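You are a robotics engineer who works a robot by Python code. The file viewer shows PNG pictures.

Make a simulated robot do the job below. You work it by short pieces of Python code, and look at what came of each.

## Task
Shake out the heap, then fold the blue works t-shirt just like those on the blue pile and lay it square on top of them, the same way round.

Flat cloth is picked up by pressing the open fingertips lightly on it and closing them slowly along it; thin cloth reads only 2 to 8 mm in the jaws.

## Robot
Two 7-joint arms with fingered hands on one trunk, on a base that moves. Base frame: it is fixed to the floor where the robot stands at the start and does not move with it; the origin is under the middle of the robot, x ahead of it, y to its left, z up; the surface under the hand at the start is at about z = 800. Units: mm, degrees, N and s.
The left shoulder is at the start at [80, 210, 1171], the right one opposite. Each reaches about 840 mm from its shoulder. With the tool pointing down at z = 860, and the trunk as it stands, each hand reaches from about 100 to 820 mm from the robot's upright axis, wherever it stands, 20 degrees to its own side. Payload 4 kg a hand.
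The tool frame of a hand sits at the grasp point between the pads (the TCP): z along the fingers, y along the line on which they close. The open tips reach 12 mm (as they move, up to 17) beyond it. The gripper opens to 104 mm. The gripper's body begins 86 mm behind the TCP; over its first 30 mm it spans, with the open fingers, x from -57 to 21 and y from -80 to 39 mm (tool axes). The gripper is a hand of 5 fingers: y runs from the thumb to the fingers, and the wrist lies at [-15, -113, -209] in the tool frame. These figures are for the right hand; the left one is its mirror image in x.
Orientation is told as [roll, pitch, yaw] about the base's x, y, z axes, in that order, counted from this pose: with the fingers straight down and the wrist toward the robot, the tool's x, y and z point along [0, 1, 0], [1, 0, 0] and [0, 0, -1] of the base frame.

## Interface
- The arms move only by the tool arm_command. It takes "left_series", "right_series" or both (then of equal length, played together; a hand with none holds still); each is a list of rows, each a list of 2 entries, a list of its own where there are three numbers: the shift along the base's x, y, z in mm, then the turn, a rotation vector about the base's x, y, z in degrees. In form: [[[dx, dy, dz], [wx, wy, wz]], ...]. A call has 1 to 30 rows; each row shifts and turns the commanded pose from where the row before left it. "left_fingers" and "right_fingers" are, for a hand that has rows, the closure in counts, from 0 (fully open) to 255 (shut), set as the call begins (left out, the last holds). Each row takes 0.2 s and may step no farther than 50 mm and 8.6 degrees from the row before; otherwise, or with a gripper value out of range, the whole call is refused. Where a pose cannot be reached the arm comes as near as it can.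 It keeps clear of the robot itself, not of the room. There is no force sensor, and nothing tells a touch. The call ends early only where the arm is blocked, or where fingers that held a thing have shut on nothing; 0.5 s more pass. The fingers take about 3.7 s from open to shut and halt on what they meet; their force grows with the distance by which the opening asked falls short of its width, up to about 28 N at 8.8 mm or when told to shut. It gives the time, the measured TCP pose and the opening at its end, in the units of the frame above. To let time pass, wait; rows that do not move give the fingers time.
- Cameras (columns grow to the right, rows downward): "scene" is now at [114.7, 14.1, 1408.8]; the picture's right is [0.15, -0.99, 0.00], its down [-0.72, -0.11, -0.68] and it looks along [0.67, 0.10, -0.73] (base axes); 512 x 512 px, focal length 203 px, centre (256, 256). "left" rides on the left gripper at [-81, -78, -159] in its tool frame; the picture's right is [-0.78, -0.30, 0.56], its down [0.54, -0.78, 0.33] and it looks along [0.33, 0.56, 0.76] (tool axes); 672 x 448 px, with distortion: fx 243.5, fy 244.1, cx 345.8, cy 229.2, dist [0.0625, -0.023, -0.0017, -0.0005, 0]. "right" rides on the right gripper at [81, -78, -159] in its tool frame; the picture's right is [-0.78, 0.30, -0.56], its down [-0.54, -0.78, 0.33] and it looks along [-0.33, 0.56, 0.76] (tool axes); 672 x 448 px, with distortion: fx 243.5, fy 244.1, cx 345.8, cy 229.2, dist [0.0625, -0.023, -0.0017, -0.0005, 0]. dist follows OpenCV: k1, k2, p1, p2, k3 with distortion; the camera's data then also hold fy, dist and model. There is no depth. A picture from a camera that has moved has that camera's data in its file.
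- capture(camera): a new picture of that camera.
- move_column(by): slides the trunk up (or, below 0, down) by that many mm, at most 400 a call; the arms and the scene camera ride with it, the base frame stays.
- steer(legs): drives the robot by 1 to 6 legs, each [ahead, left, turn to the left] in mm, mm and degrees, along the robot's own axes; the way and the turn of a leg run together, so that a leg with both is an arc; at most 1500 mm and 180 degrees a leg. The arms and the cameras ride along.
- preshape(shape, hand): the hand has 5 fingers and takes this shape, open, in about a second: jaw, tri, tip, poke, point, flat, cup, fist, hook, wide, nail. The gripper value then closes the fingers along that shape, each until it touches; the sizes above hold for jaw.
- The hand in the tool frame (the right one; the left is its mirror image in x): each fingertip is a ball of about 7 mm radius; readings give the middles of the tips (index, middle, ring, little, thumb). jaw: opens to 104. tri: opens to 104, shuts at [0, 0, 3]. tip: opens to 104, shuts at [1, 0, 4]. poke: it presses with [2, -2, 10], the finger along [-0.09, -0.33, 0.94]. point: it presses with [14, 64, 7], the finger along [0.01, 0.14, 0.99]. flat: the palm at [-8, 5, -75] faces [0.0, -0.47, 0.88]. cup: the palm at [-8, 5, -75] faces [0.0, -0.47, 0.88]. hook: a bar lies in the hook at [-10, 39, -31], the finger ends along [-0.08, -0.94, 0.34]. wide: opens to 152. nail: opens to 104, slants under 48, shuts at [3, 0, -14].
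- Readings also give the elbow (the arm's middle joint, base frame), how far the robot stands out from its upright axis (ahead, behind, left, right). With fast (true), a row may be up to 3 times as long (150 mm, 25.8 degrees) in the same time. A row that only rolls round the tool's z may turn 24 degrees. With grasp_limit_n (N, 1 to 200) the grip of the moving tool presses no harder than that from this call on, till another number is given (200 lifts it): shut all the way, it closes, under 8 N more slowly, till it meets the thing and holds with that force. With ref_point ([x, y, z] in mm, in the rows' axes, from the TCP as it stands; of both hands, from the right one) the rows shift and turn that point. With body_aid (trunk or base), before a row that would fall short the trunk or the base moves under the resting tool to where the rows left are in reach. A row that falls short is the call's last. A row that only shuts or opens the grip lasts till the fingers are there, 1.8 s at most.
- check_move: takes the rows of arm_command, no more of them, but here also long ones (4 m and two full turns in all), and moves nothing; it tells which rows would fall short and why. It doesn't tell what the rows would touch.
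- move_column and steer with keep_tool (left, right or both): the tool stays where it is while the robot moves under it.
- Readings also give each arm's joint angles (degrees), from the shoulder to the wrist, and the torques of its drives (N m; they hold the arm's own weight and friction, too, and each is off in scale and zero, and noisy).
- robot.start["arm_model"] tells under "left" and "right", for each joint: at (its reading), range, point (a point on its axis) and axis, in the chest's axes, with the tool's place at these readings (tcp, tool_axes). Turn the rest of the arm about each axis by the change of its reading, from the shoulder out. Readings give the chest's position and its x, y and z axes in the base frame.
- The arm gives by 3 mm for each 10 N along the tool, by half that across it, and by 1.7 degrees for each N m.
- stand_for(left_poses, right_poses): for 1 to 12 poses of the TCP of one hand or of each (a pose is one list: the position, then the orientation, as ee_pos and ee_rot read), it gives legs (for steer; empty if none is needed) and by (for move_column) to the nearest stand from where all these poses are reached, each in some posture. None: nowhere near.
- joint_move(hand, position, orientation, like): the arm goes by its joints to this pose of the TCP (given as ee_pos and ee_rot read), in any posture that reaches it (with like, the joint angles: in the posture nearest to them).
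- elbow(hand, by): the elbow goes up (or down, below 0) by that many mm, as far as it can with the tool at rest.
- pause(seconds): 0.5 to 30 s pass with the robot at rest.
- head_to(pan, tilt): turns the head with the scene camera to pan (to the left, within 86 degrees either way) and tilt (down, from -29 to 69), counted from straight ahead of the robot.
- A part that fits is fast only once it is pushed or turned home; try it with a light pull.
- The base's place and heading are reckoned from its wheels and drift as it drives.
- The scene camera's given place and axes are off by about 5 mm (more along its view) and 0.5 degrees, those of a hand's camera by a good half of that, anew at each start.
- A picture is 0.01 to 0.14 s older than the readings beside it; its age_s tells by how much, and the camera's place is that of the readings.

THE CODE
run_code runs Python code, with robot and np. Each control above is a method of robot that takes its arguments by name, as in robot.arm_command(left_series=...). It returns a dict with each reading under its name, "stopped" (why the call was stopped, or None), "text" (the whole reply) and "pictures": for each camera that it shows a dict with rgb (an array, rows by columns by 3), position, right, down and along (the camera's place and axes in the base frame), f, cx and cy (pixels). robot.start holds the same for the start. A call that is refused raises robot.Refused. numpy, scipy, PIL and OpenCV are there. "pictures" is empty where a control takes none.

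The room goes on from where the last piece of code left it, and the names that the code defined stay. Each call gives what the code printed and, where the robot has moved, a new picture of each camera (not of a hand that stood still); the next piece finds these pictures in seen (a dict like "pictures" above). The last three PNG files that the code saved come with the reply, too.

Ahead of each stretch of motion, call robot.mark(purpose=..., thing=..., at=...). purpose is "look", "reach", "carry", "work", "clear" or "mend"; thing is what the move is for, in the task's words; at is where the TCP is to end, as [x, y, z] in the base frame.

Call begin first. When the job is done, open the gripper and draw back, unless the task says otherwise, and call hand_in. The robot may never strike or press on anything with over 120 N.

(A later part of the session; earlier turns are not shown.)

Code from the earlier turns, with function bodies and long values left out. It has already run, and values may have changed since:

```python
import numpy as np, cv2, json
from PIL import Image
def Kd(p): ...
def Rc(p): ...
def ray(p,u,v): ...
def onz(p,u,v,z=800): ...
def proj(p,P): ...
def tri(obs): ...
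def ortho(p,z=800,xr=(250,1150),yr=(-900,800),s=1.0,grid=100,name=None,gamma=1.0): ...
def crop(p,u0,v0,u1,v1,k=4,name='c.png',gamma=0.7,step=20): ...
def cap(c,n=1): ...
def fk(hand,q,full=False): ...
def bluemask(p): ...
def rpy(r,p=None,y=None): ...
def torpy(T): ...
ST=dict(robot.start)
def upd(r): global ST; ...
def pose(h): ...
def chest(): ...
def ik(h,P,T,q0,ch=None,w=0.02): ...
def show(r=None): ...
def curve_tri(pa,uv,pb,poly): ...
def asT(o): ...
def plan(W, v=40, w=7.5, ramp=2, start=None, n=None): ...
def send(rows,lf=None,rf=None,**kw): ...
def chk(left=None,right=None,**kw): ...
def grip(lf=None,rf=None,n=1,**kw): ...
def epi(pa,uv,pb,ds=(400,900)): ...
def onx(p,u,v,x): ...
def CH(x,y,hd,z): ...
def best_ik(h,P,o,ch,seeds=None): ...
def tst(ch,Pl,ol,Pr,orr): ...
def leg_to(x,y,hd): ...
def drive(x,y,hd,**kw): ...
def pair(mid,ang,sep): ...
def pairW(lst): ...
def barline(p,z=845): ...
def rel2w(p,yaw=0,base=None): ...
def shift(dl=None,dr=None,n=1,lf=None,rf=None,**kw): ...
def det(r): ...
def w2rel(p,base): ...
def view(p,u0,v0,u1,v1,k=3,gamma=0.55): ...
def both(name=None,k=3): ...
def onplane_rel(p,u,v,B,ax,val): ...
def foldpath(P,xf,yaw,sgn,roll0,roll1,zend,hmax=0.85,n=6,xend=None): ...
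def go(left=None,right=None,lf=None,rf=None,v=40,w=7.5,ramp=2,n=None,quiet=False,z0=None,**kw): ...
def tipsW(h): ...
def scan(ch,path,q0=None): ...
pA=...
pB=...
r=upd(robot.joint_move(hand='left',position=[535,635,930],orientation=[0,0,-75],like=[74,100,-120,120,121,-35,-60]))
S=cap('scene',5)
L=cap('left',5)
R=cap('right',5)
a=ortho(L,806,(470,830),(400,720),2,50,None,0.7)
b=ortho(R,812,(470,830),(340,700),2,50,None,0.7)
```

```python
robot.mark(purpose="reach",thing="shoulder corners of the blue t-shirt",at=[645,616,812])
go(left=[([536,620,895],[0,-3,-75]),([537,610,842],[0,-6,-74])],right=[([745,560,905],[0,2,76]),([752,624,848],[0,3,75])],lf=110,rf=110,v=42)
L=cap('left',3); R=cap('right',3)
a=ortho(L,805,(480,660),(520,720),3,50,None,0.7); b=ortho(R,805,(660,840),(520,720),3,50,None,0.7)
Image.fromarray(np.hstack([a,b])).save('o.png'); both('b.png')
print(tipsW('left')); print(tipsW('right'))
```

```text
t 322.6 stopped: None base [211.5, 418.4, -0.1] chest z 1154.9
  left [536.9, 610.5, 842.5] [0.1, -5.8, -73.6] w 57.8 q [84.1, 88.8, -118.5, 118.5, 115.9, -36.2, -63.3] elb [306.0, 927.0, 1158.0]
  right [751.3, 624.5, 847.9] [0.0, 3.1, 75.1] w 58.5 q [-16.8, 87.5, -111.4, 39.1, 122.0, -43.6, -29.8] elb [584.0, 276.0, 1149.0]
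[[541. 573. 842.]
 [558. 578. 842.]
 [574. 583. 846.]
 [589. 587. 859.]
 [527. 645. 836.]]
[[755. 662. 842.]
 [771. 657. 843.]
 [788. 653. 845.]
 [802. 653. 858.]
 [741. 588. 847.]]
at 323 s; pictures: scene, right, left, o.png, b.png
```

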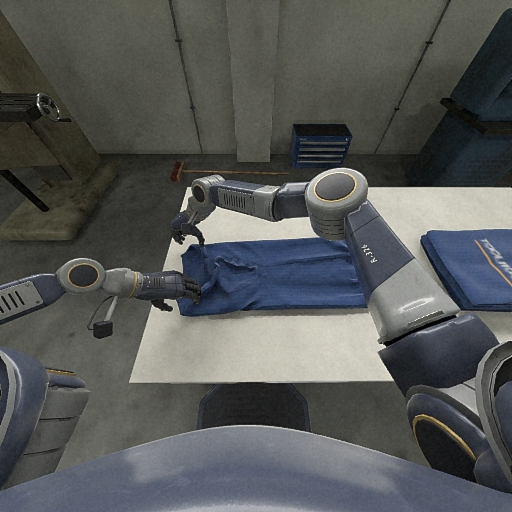

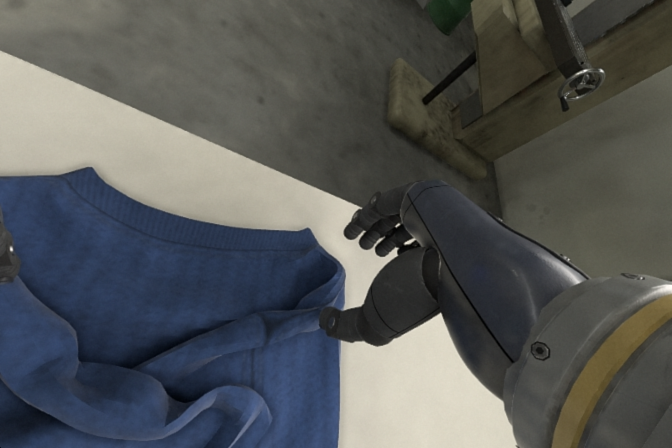

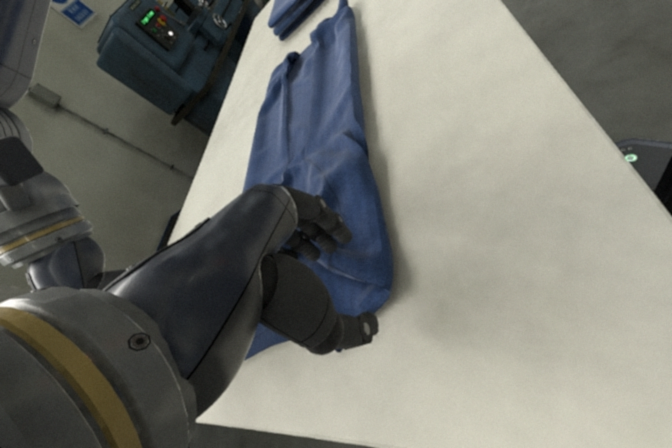

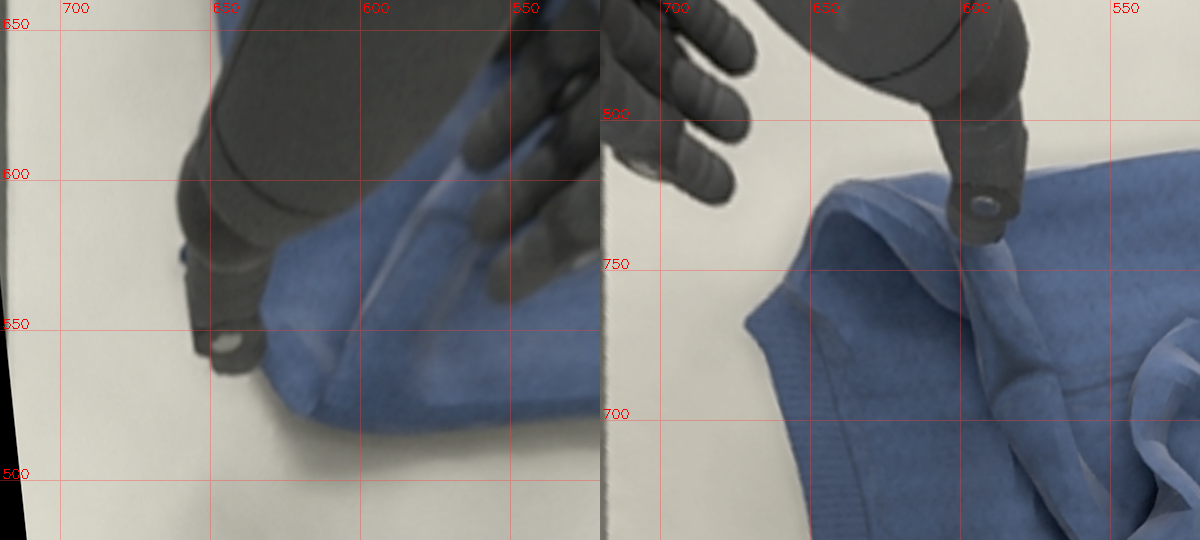

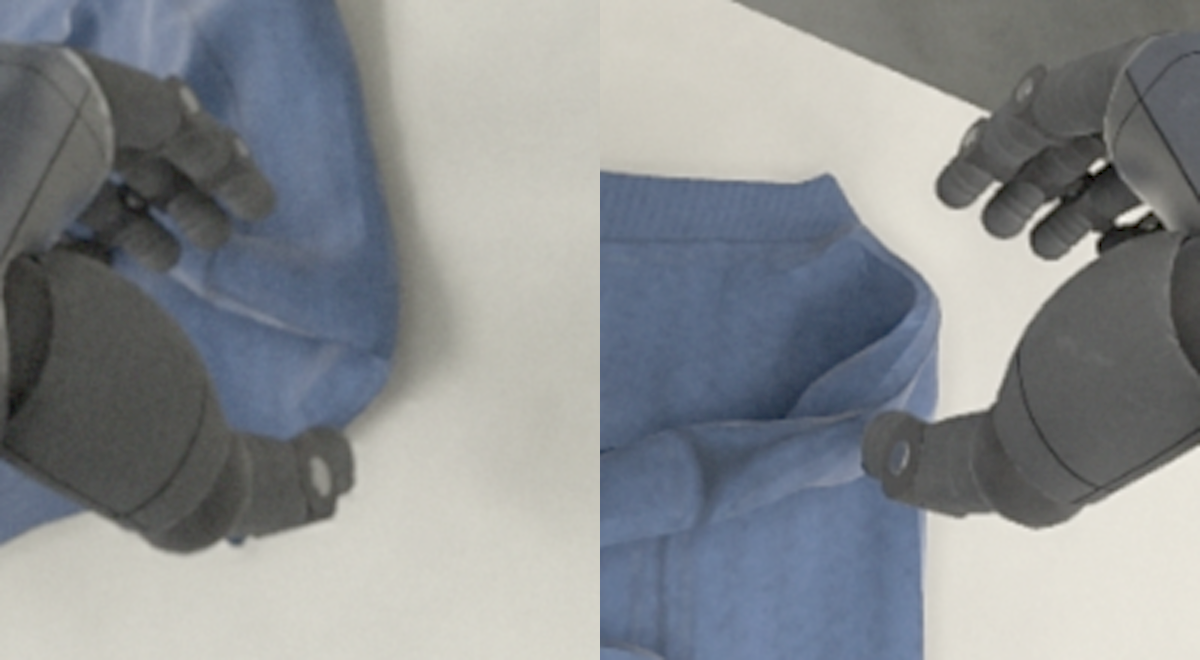

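```python
go(left=[([537,605,812.3],[0,-6,-74])],right=[([753,627,812.5],[0,4,75])],v=10)
shift([4,-14,0],[-4,-14,0],n=6,lf=190,rf=190)
show(); both('b.png'); print(tipsW('left')); print(tipsW('right'))
```

```text
t 324.1 stopped: None base [211.5, 418.4, -0.1] chest z 1154.8
  left [537.4, 604.4, 815.5] [-0.1, -6.1, -74.0] w 57.8 q [81.6, 85.7, -123.0, 115.7, 114.2, -33.0, -65.1] elb [320.0, 926.0, 1143.0]
  right [753.4, 626.8, 814.0] [-0.2, 3.6, 75.0] w 58.1 q [-19.4, 82.9, -111.0, 33.4, 122.2, -42.7, -33.2] elb [580.0, 289.0, 1125.0]
t 325.9 stopped: None base [211.5, 418.3, -0.1] chest z 1154.5
  left [541.8, 590.2, 813.3] [-0.1, -6.5, -74.1] w 11.6 q [78.6, 85.3, -123.5, 115.9, 112.2, -30.5, -61.7] elb [335.0, 924.0, 1141.0]
  right [749.1, 613.0, 813.7] [0.0, 3.8, 74.9] w 13.9 q [-15.9, 84.0, -111.9, 39.1, 120.7, -41.3, -30.9] elb [584.0, 271.0, 1130.0]
[[538. 580. 811.]
 [554. 584. 811.]
 [571. 591. 814.]
 [585. 596. 826.]
 [539. 601. 811.]]
[[746. 626. 808.]
 [762. 623. 809.]
 [779. 615. 813.]
 [793. 615. 825.]
 [746. 604. 813.]]
at 326 s; pictures: scene, right, left, b.png
```

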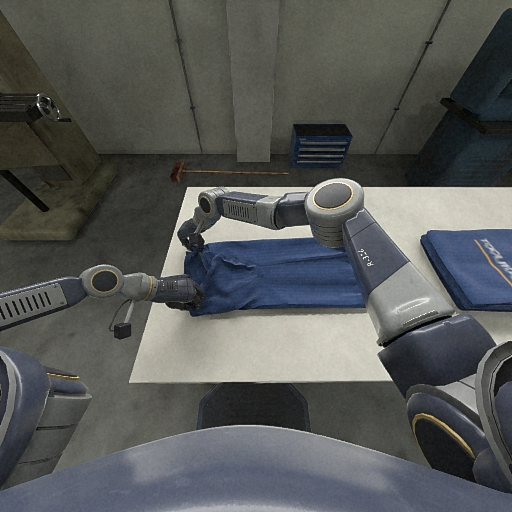

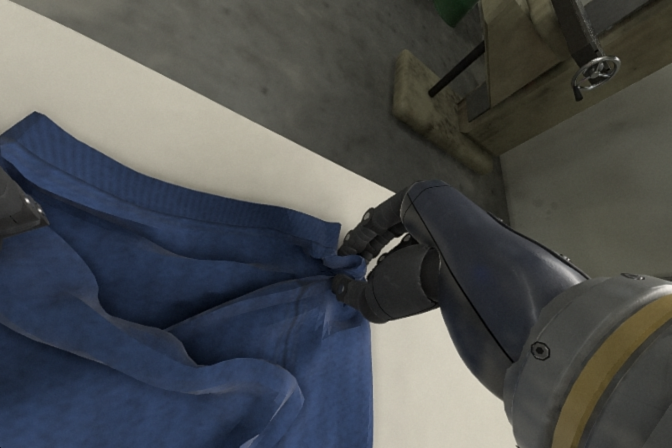

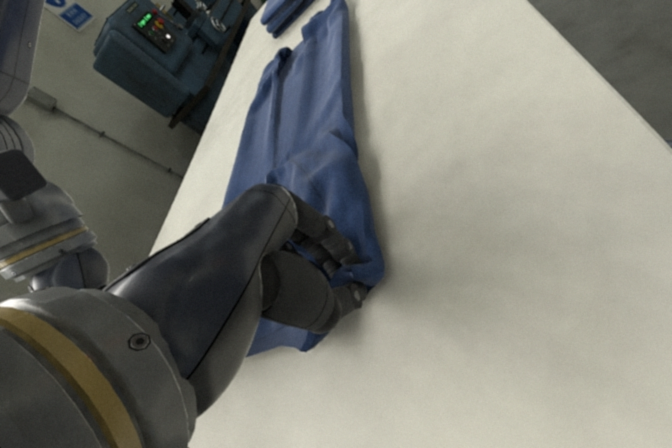

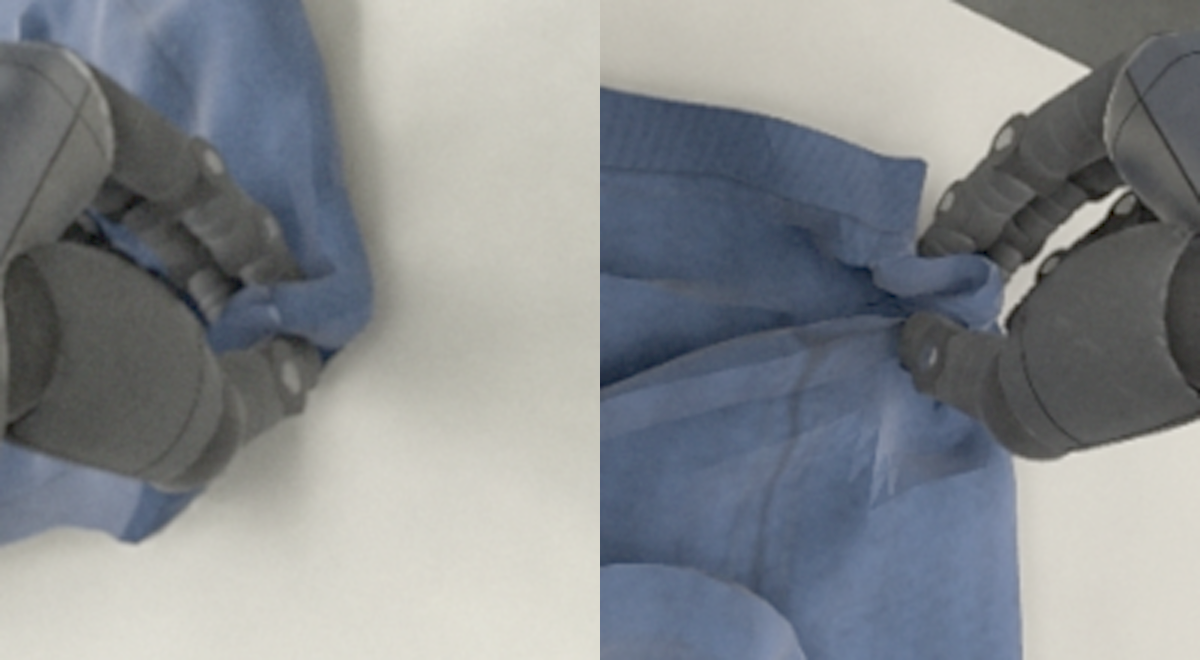

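```python
grip(255,255,n=2); det(ST)
robot.mark(purpose="work",thing="neck half of the blue t-shirt",at=[660,305,1085])
go(left=[([541,582,830],[0,-4,-74]),([543,520,885],[0,0,-74])],right=[([750,604,830],[0,3,75]),([755,538,890],[0,0,75])],v=22,z0={'left':812.3,'right':812.5})
S=cap('scene',3)
crop(S,140,170,420,340,4,'o.png',0.6); both('b.png')
```

```text
left [541.9, 590.0, 814.0] [0.0, -6.5, -74.1] 1.7 [[-6.2, 5.8, 4.0], [9.8, 5.6, 3.2], [27.7, 0.6, 1.1], [43.4, 2.5, -12.1], [-0.6, -9.3, 1.9]] [-0.24, 8.57, 1.56, 1.49, 0.2, -0.17, -0.03]
right [748.6, 613.0, 813.9] [0.0, 3.8, 75.0] 5.4 [[0.7, 8.7, 3.4], [-10.9, 8.6, 2.6], [-27.9, 3.8, 1.0], [-42.0, 6.2, -12.5], [-2.5, -6.9, 1.3]] [0.07, 14.13, 2.14, -1.53, 0.03, 0.49, -0.15]
t 330.2 stopped: None base [211.5, 418.4, -0.1] chest z 1155.8
  left [543.0, 520.3, 885.3] [0.0, 0.0, -74.0] w 0.0 q [64.1, 86.5, -104.6, 125.5, 87.9, -44.2, -15.8] elb [406.0, 905.0, 1142.0]
  right [755.4, 537.9, 889.8] [0.2, 0.5, 74.8] w 2.4 q [2.0, 94.4, -110.5, 59.9, 122.4, -41.1, -29.6] elb [589.0, 178.0, 1186.0]
at 331 s; pictures: scene, right, left, o.png, b.png
```

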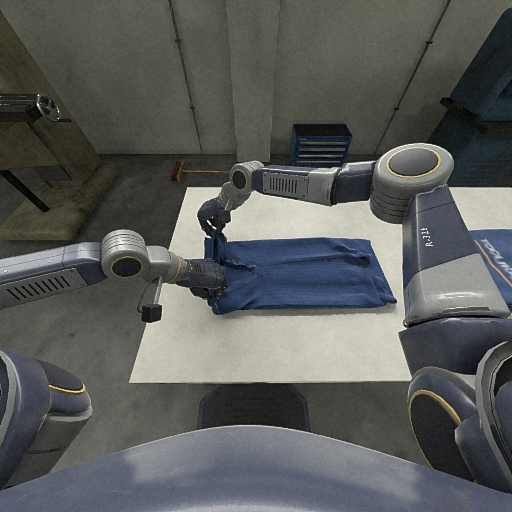

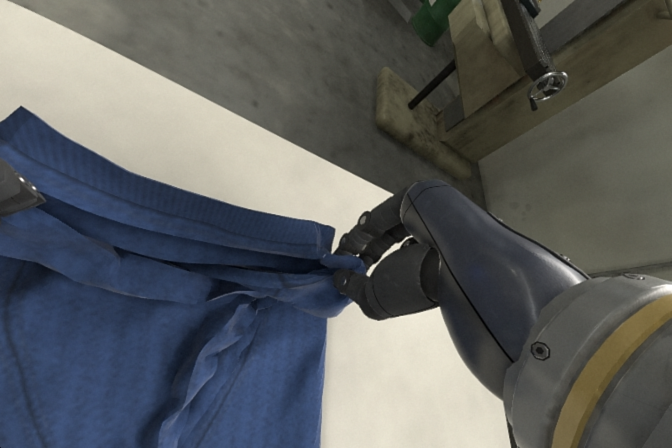

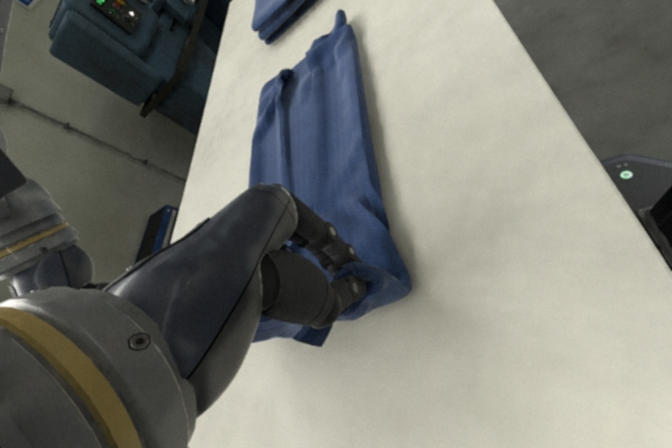

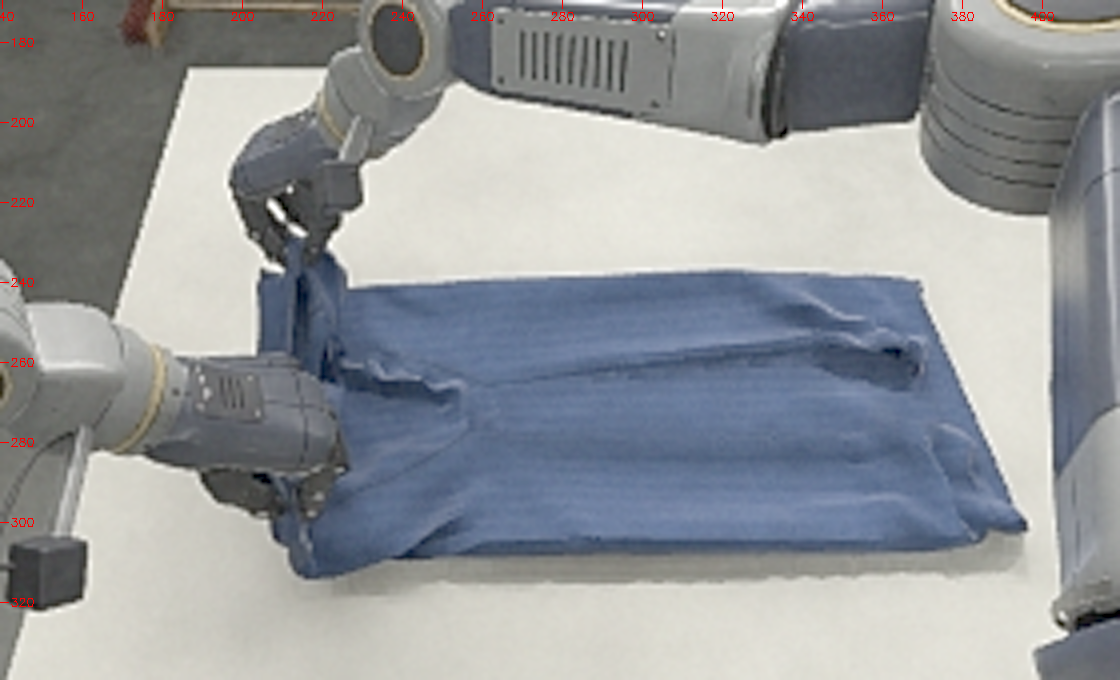

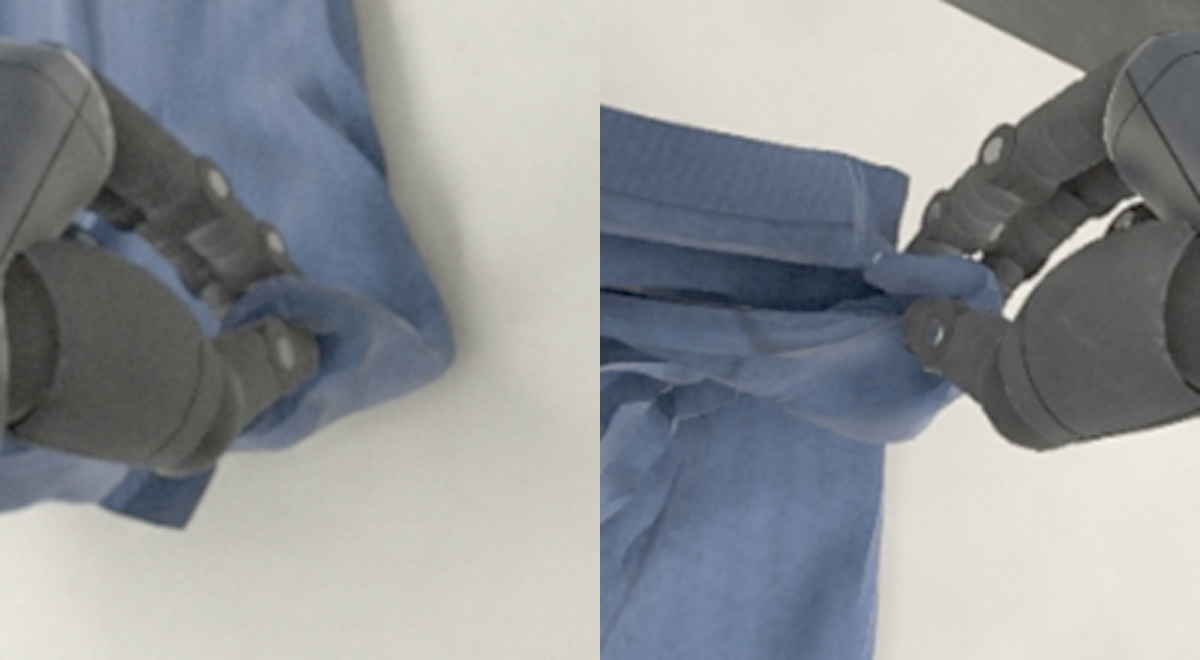

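```python
L=cap('left',6); R=cap('right',6); S=cap('scene',6)
crop(L,240,220,430,370,6,'a.png',0.55,10)
crop(R,0,90,380,340,3,'b.png',0.55,20)
print(tri([(L,321,346),(R,21,106)]))
print(tri([(R,335,228),(S,204,237)]))
print(tri([(L,412,288),(S,217,314)]))
```

```text
(array([568.11790487, 572.06129841, 892.79862255]), [array([-2.1,  4.8]), array([-6.7,  4.3])])
(array([761.05072619, 591.68181541, 859.57288672]), [array([ 0.6, -0.5]), array([0.1, 0.2])])
(array([513.64291122, 527.20988512, 822.66582367]), [array([ 1.9, -0.1]), array([ 0. , -0.6])])
at 331 s; pictures: a.png, b.png
```

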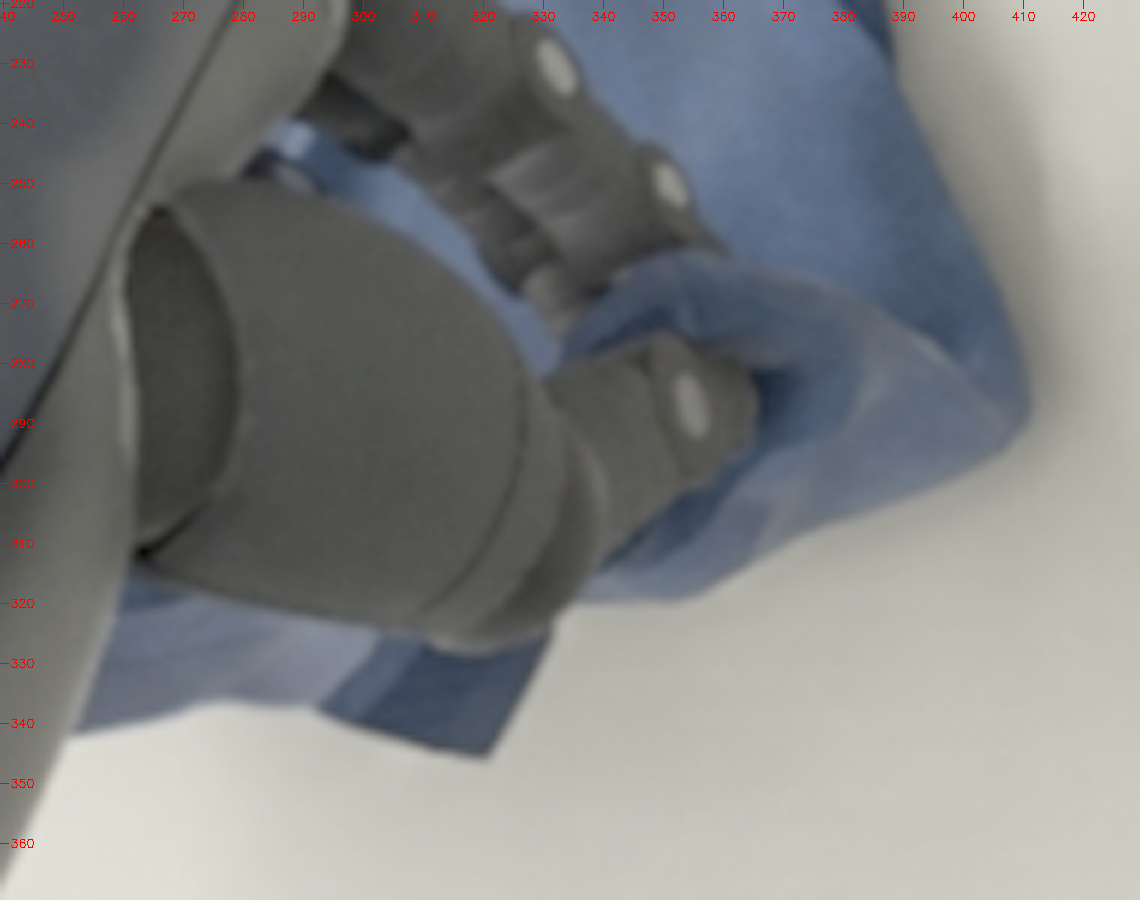

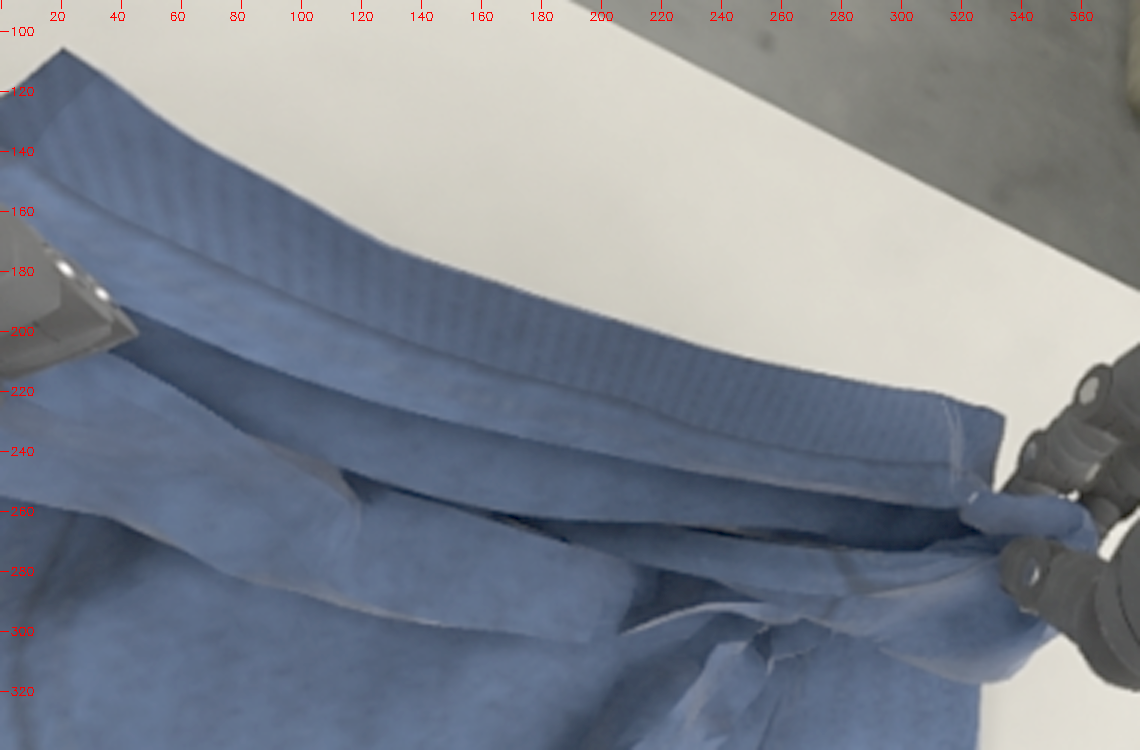

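```python
go(left=[([550,415,985],[0,0,-76]),([557,310,1085],[0,0,-78])],right=[([761,422,990],[0,-3,77]),([768,310,1087],[0,-8,78])],v=32)
S=cap('scene',3)
crop(S,140,130,460,340,4,'o.png',0.6)
```

```text
t 334.1 stopped: None base [211.5, 418.4, -0.1] chest z 1155.4
  left [556.6, 310.4, 1084.3] [-0.3, 0.2, -77.8] w 0.0 q [15.2, 108.4, -74.5, 100.6, 103.3, -65.0, 13.4] elb [563.0, 720.0, 1245.0]
  right [768.2, 309.5, 1086.6] [0.0, -8.2, 77.8] w 2.4 q [39.9, 103.4, -82.8, 67.9, 133.7, -71.0, -50.4] elb [503.0, 4.0, 1223.0]
at 335 s; pictures: scene, right, left, o.png
```

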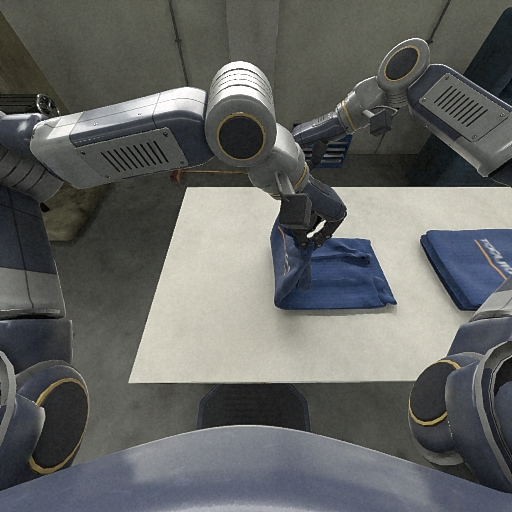

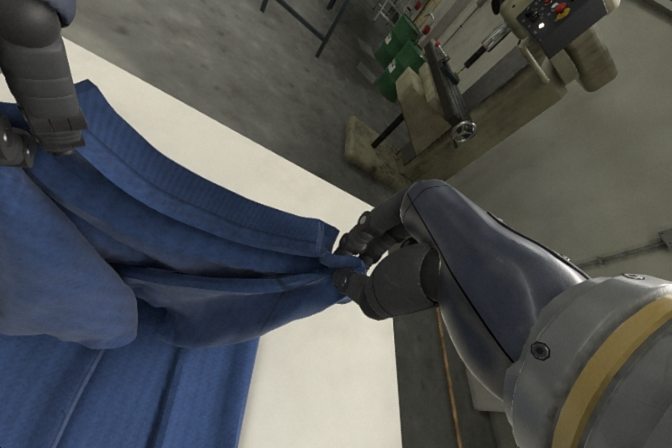

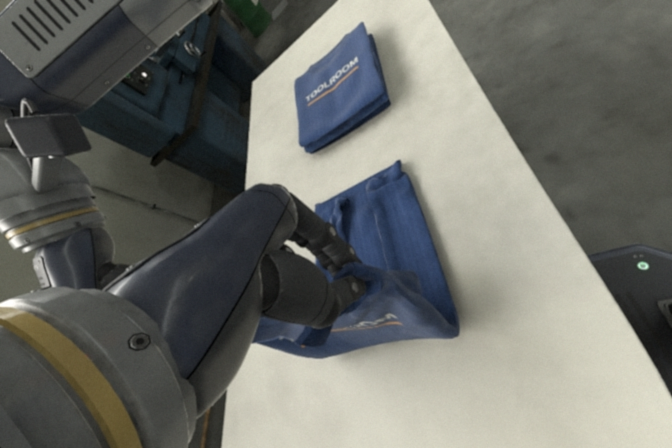

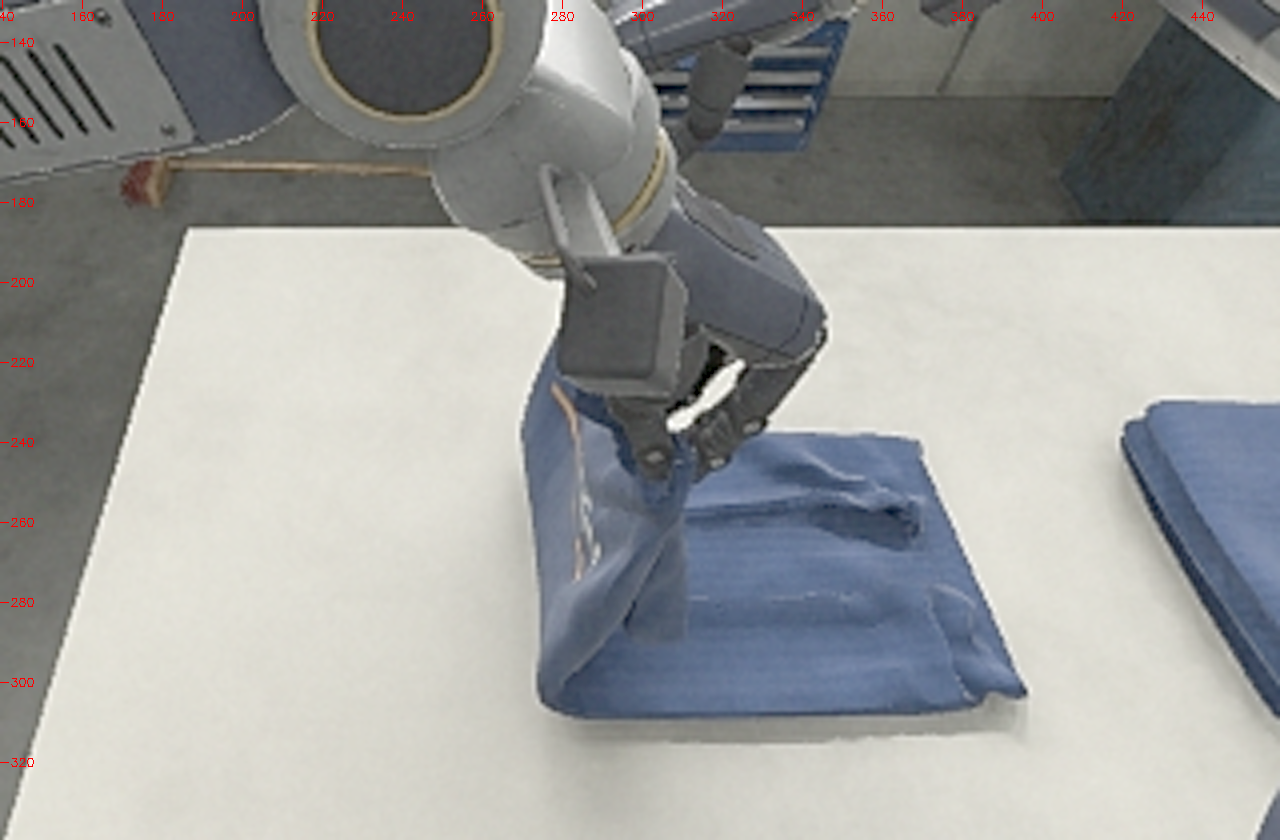

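```python
print(onz(S,274,303,815),onz(S,270,238,815),onz(S,396,303,805),onz(S,369,240,805))
drive(220,140,0,keep_tool='both')
S=cap('scene',3)
ortho(S,806,(400,900),(-560,480),1.2,50,'o.png',0.7)
```

```text
[547.36218055 363.79523614 815.        ] [794.5040308  365.73436357 815.        ] [551.18842612  -0.60089061 805.        ] [793.0759292    3.05444237 805.        ]
t 341.4 stopped: None base [220.8, 144.2, -0.3] chest z 1155.6
  left [556.8, 316.4, 1084.2] [-0.2, 0.4, -78.3] w 0.0 q [67.5, 88.3, -53.9, 114.2, 120.9, -90.0, -22.8] elb [400.0, 636.0, 1135.0]
  right [768.3, 315.0, 1086.4] [-0.1, -8.3, 77.8] w 2.4 q [-1.5, 106.7, -93.2, 51.5, 125.5, -56.7, -29.3] elb [587.0, -80.0, 1243.0]
at 342 s; pictures: scene, right, left, o.png
```

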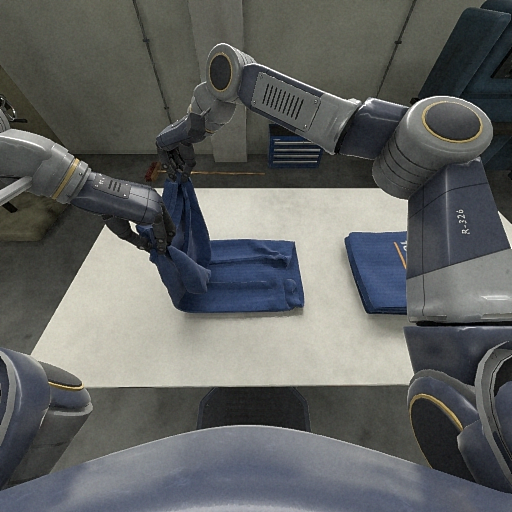

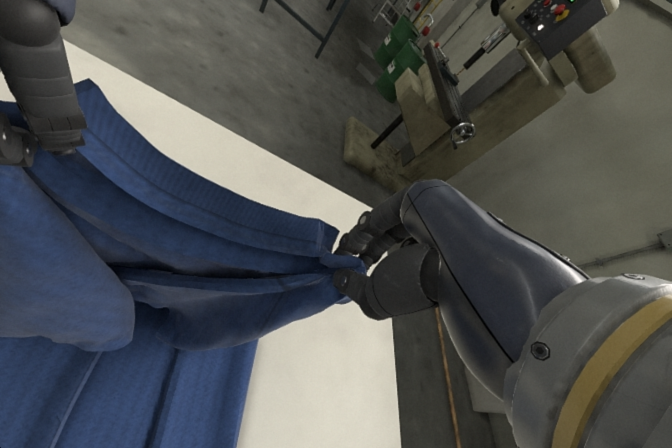

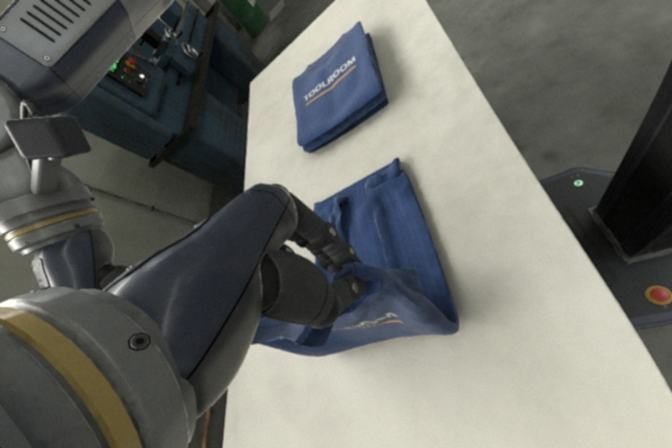

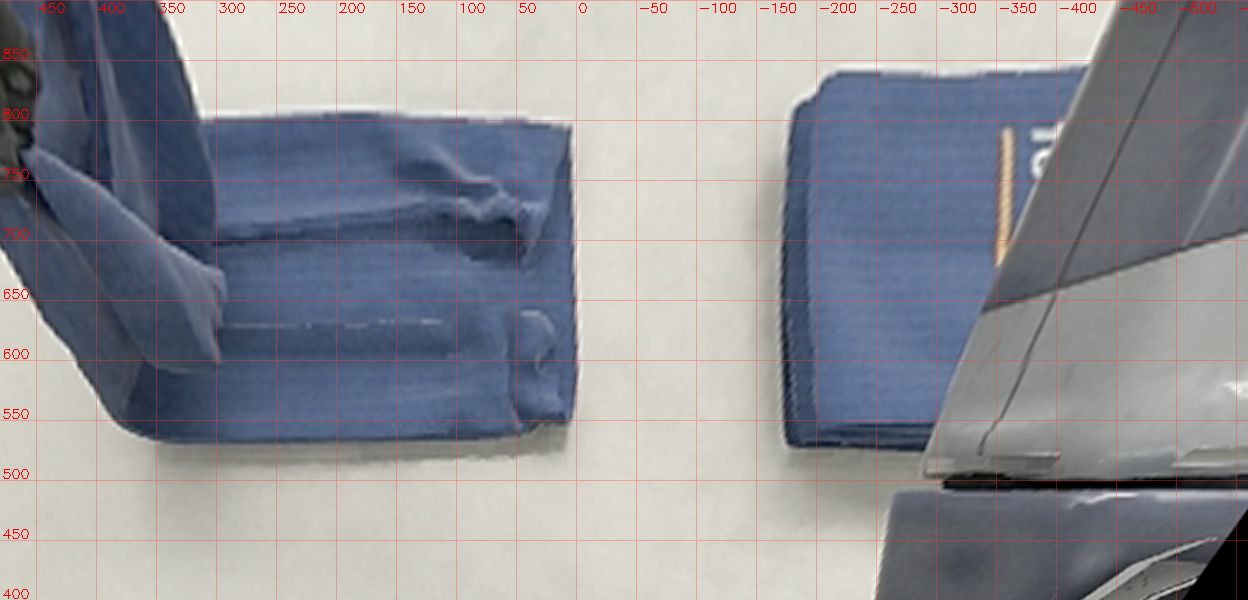

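```python
robot.mark(purpose="work",thing="neck half of the blue t-shirt",at=[670,30,850])
Wl=[([558,270,1065],[0,3,-80]),([561,185,987],[0,10,-83]),([564,100,902],[0,18,-86])]
Wr=[([769,270,1067],[0,-10,79]),([772,185,989],[0,-15,82]),([775,100,904],[0,-20,86])]
chk(left=Wl,right=Wr)
go(left=Wl,right=Wr,v=28)
S=cap('scene',3)
ortho(S,815,(400,900),(-260,480),1.6,50,'o.png',0.7)
```

```text
every row is in reach
left fingertips at the last pose, as now bent (base frame): [[559.0, 94.0, 896.0], [573.0, 95.0, 897.0], [591.0, 100.0, 901.0], [607.0, 96.0, 913.0], [562.0, 107.0, 903.0]]
right fingertips at the last pose, as now bent (base frame): [[767.0, 107.0, 903.0], [787.0, 107.0, 903.0], [803.0, 98.0, 905.0], [817.0, 95.0, 917.0], [773.0, 92.0, 901.0]]
t 345.0 stopped: None base [220.8, 144.3, -0.3] chest z 1154.9
  left [563.9, 97.7, 901.6] [0.0, 18.1, -85.9] w 0.0 q [13.5, 88.8, -92.9, 102.4, 87.0, -68.5, 3.4] elb [587.0, 442.0, 1150.0]
  right [774.6, 97.6, 903.7] [0.1, -20.1, 86.0] w 1.7 q [34.8, 75.5, -87.7, 65.2, 129.4, -59.2, -73.2] elb [526.0, -249.0, 1079.0]
at 345 s; pictures: scene, right, left, o.png
```

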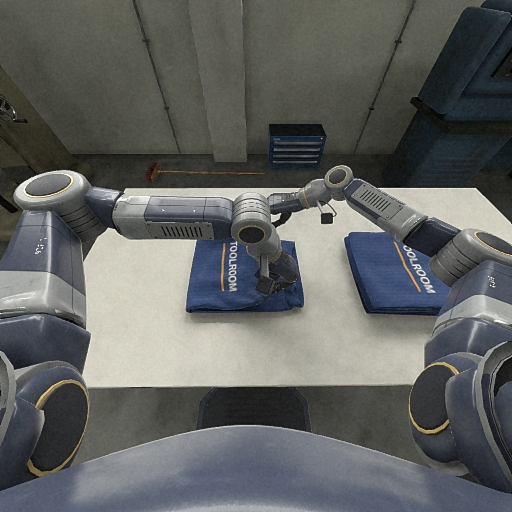

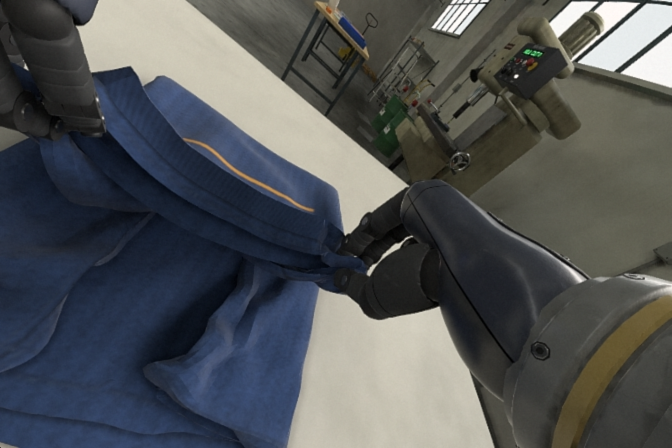

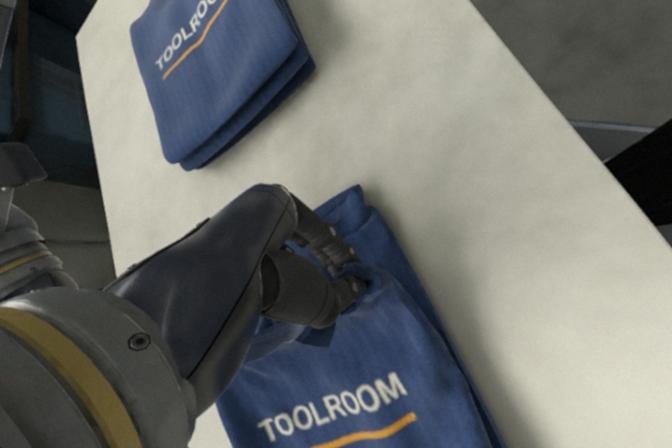

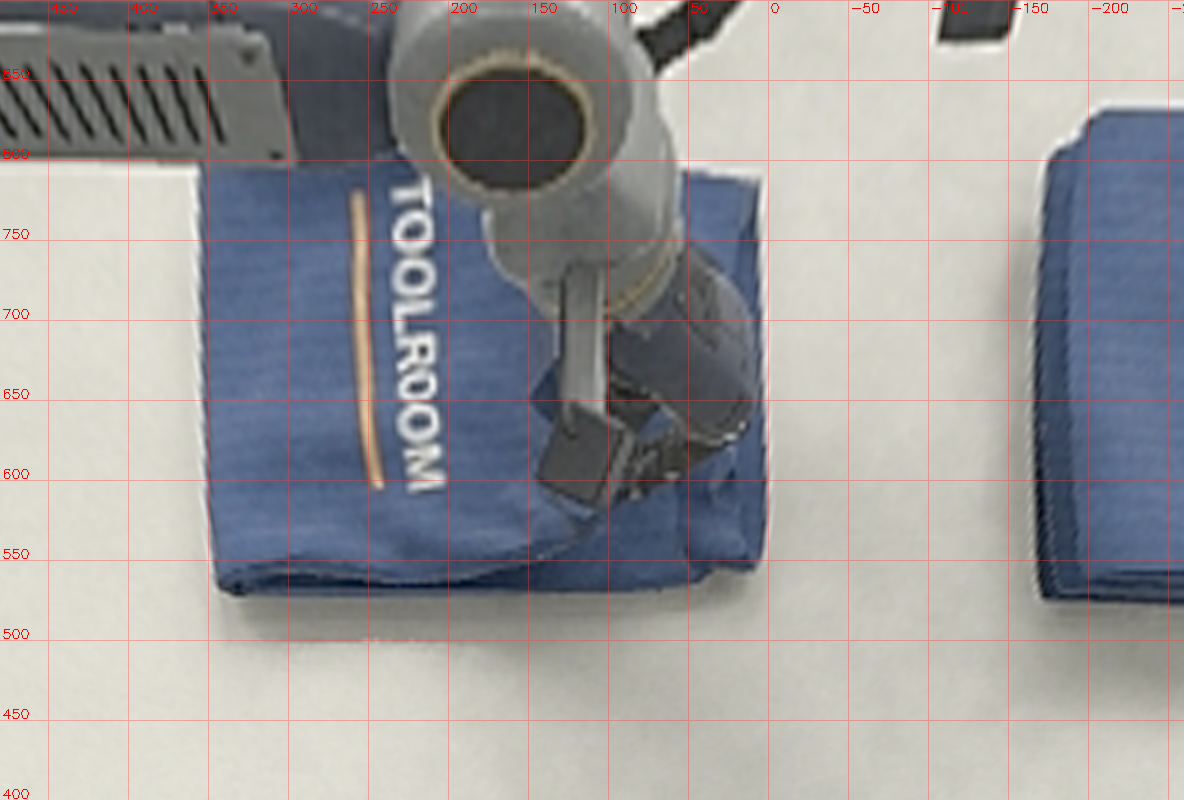

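```python
S=cap('scene',6); L=cap('left',6); R=cap('right',6)
crop(S,330,215,470,325,8,'a.png',0.6,10)
crop(L,115,0,330,185,5,'b.png',0.6,10)
crop(S,175,225,315,325,8,'c.png',0.6,10)
```

```text
at 345 s; pictures: a.png, b.png, c.png
```

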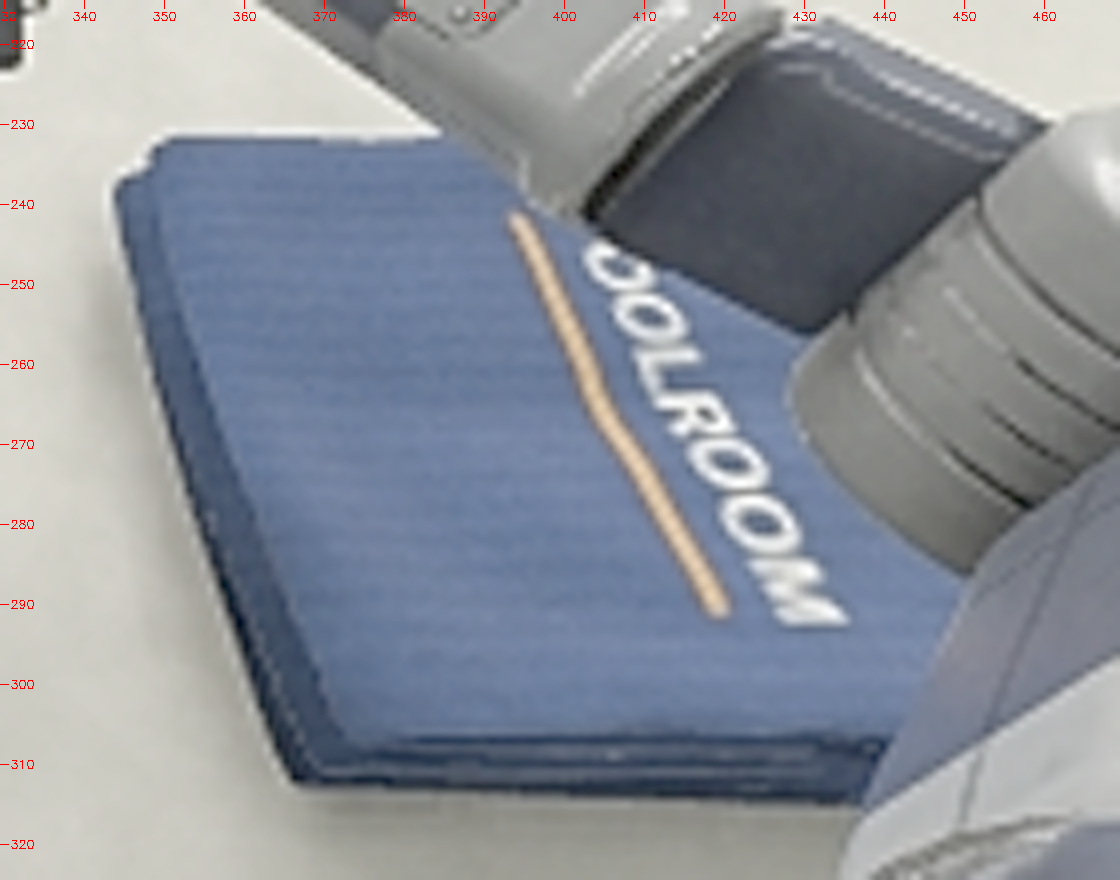

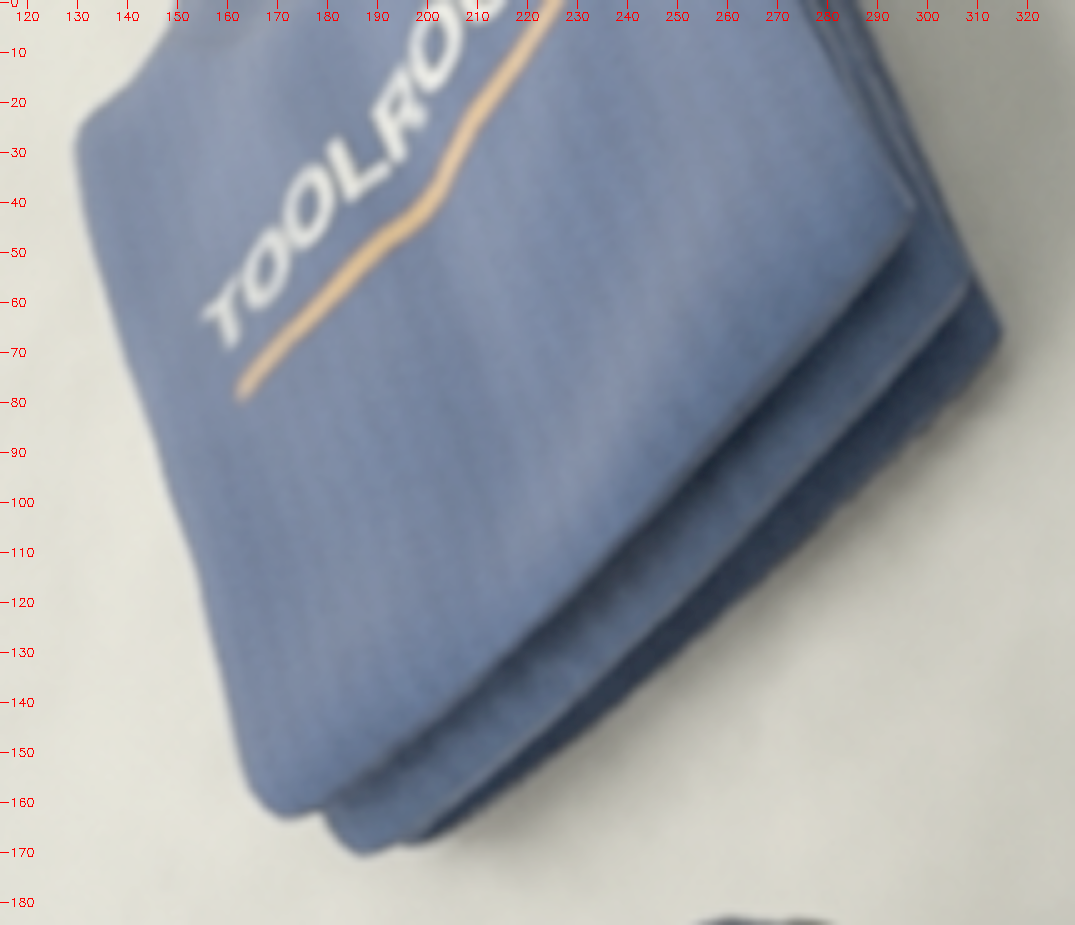

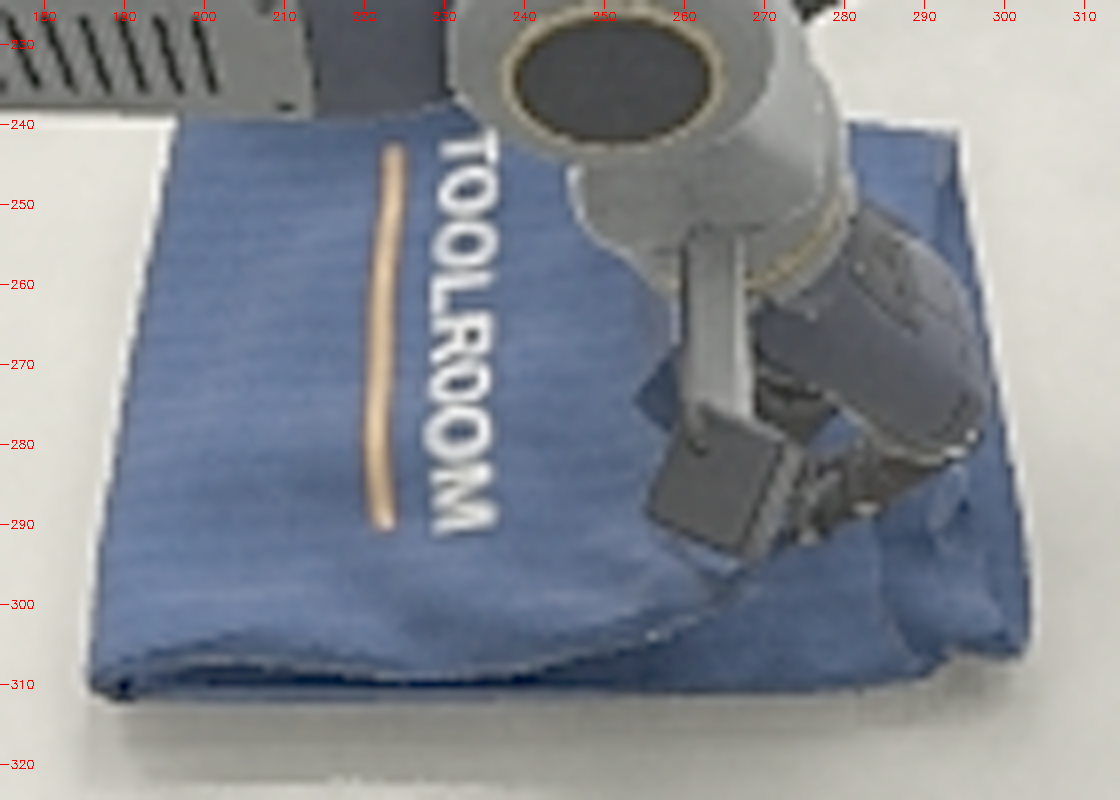

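```python
print('pile stripe far',tri([(S,394,241.5),(L,162.5,79.5)]))
print('pile top near fold corner',tri([(S,372,307),(L,297,41)]))
print('pile bottom near corner',tri([(S,366,312),(L,315,66)]))
for z in (840,845,850):
    print(z,'S stripe',onz(S,394,241.5,z).round(),onz(S,419.3,291.5,z).round(),'L stripe',onz(L,162.5,79.5,z).round())
for z in (835,840,845):
    print(z,'L fold edge',onz(L,180,161,z).round(),onz(L,240,107,z).round(),onz(L,297,41,z).round(),'far edge',onz(L,163,150,z).round(),onz(L,130,28,z).round())
print('mine stripe near',tri([(S,222.3,290.5),(L,414,415)]))
print('mine stripe far',tri([(S,223.7,242.5),(R,314,211)]))
print('mine stripe near R',tri([(S,222.3,290.5),(R,186,141)]))
print('fold', onz(S,186,308,815),onz(S,196,245,815), 'R', onz(R,163,76,825), onz(R,336,190,825))
print('hem', onz(S,303,303,803),onz(S,294,241,803),onz(L,360,186,806))
```

```text
pile stripe far (array([ 742.10830465, -305.6923467 ,  867.06030785]), [array([0.1, 0.2]), array([-0.4,  0.3])])
pile top near fold corner (array([ 524.51242663, -163.863307  ,  865.07973294]), [array([ 0. , -0.4]), array([ 0.9, -0.1])])
pile bottom near corner (array([ 526.37014895, -167.46598041,  822.87705424]), [array([ 0.1, -0.5]), array([ 1.1, -0.1])])
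840 S stripe [ 765. -329.  840.] [ 579. -330.  840.] L stripe [ 775. -360.  840.]
845 S stripe [ 761. -325.  845.] [ 577. -326.  845.] L stripe [ 769. -350.  845.]
850 S stripe [ 757. -321.  850.] [ 575. -322.  850.] L stripe [ 762. -340.  850.]
835 L fold edge [ 796. -201.  835.] [ 649. -195.  835.] [ 532. -205.  835.] far edge [ 828. -247.  835.] [ 829. -559.  835.]
840 L fold edge [ 790. -195.  840.] [ 645. -188.  840.] [ 531. -198.  840.] far edge [ 821. -240.  840.] [ 822. -545.  840.]
845 L fold edge [ 783. -188.  845.] [ 642. -182.  845.] [ 530. -191.  845.] far edge [ 814. -232.  845.] [ 815. -531.  845.]
mine stripe near (array([610.9053976 , 250.35040147, 785.42897183]), [array([-0. , -0.5]), array([ 1.3, -0.8])])
mine stripe far (array([771.48054728, 254.61218058, 829.3284002 ]), [array([-0.1, -0.3]), array([-0.8,  0.1])])
mine stripe near R (array([600.03761543, 248.34190496, 817.46572317]), [array([-1.1, -1.8]), array([-6.8,  0.4])])
fold [540.38030645 344.40606596 815.        ] [770.42034421 353.91013172 815.        ] R [534.20200281 337.5186054  825.        ] [807.5496441  353.94378484 825.        ]
hem [559.66681968   1.9783482  803.        ] [797.54074935   3.1025933  803.        ] [547.83071866  -2.33627644 806.        ]
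at 345 s; pictures: none, as the robot has not moved
```

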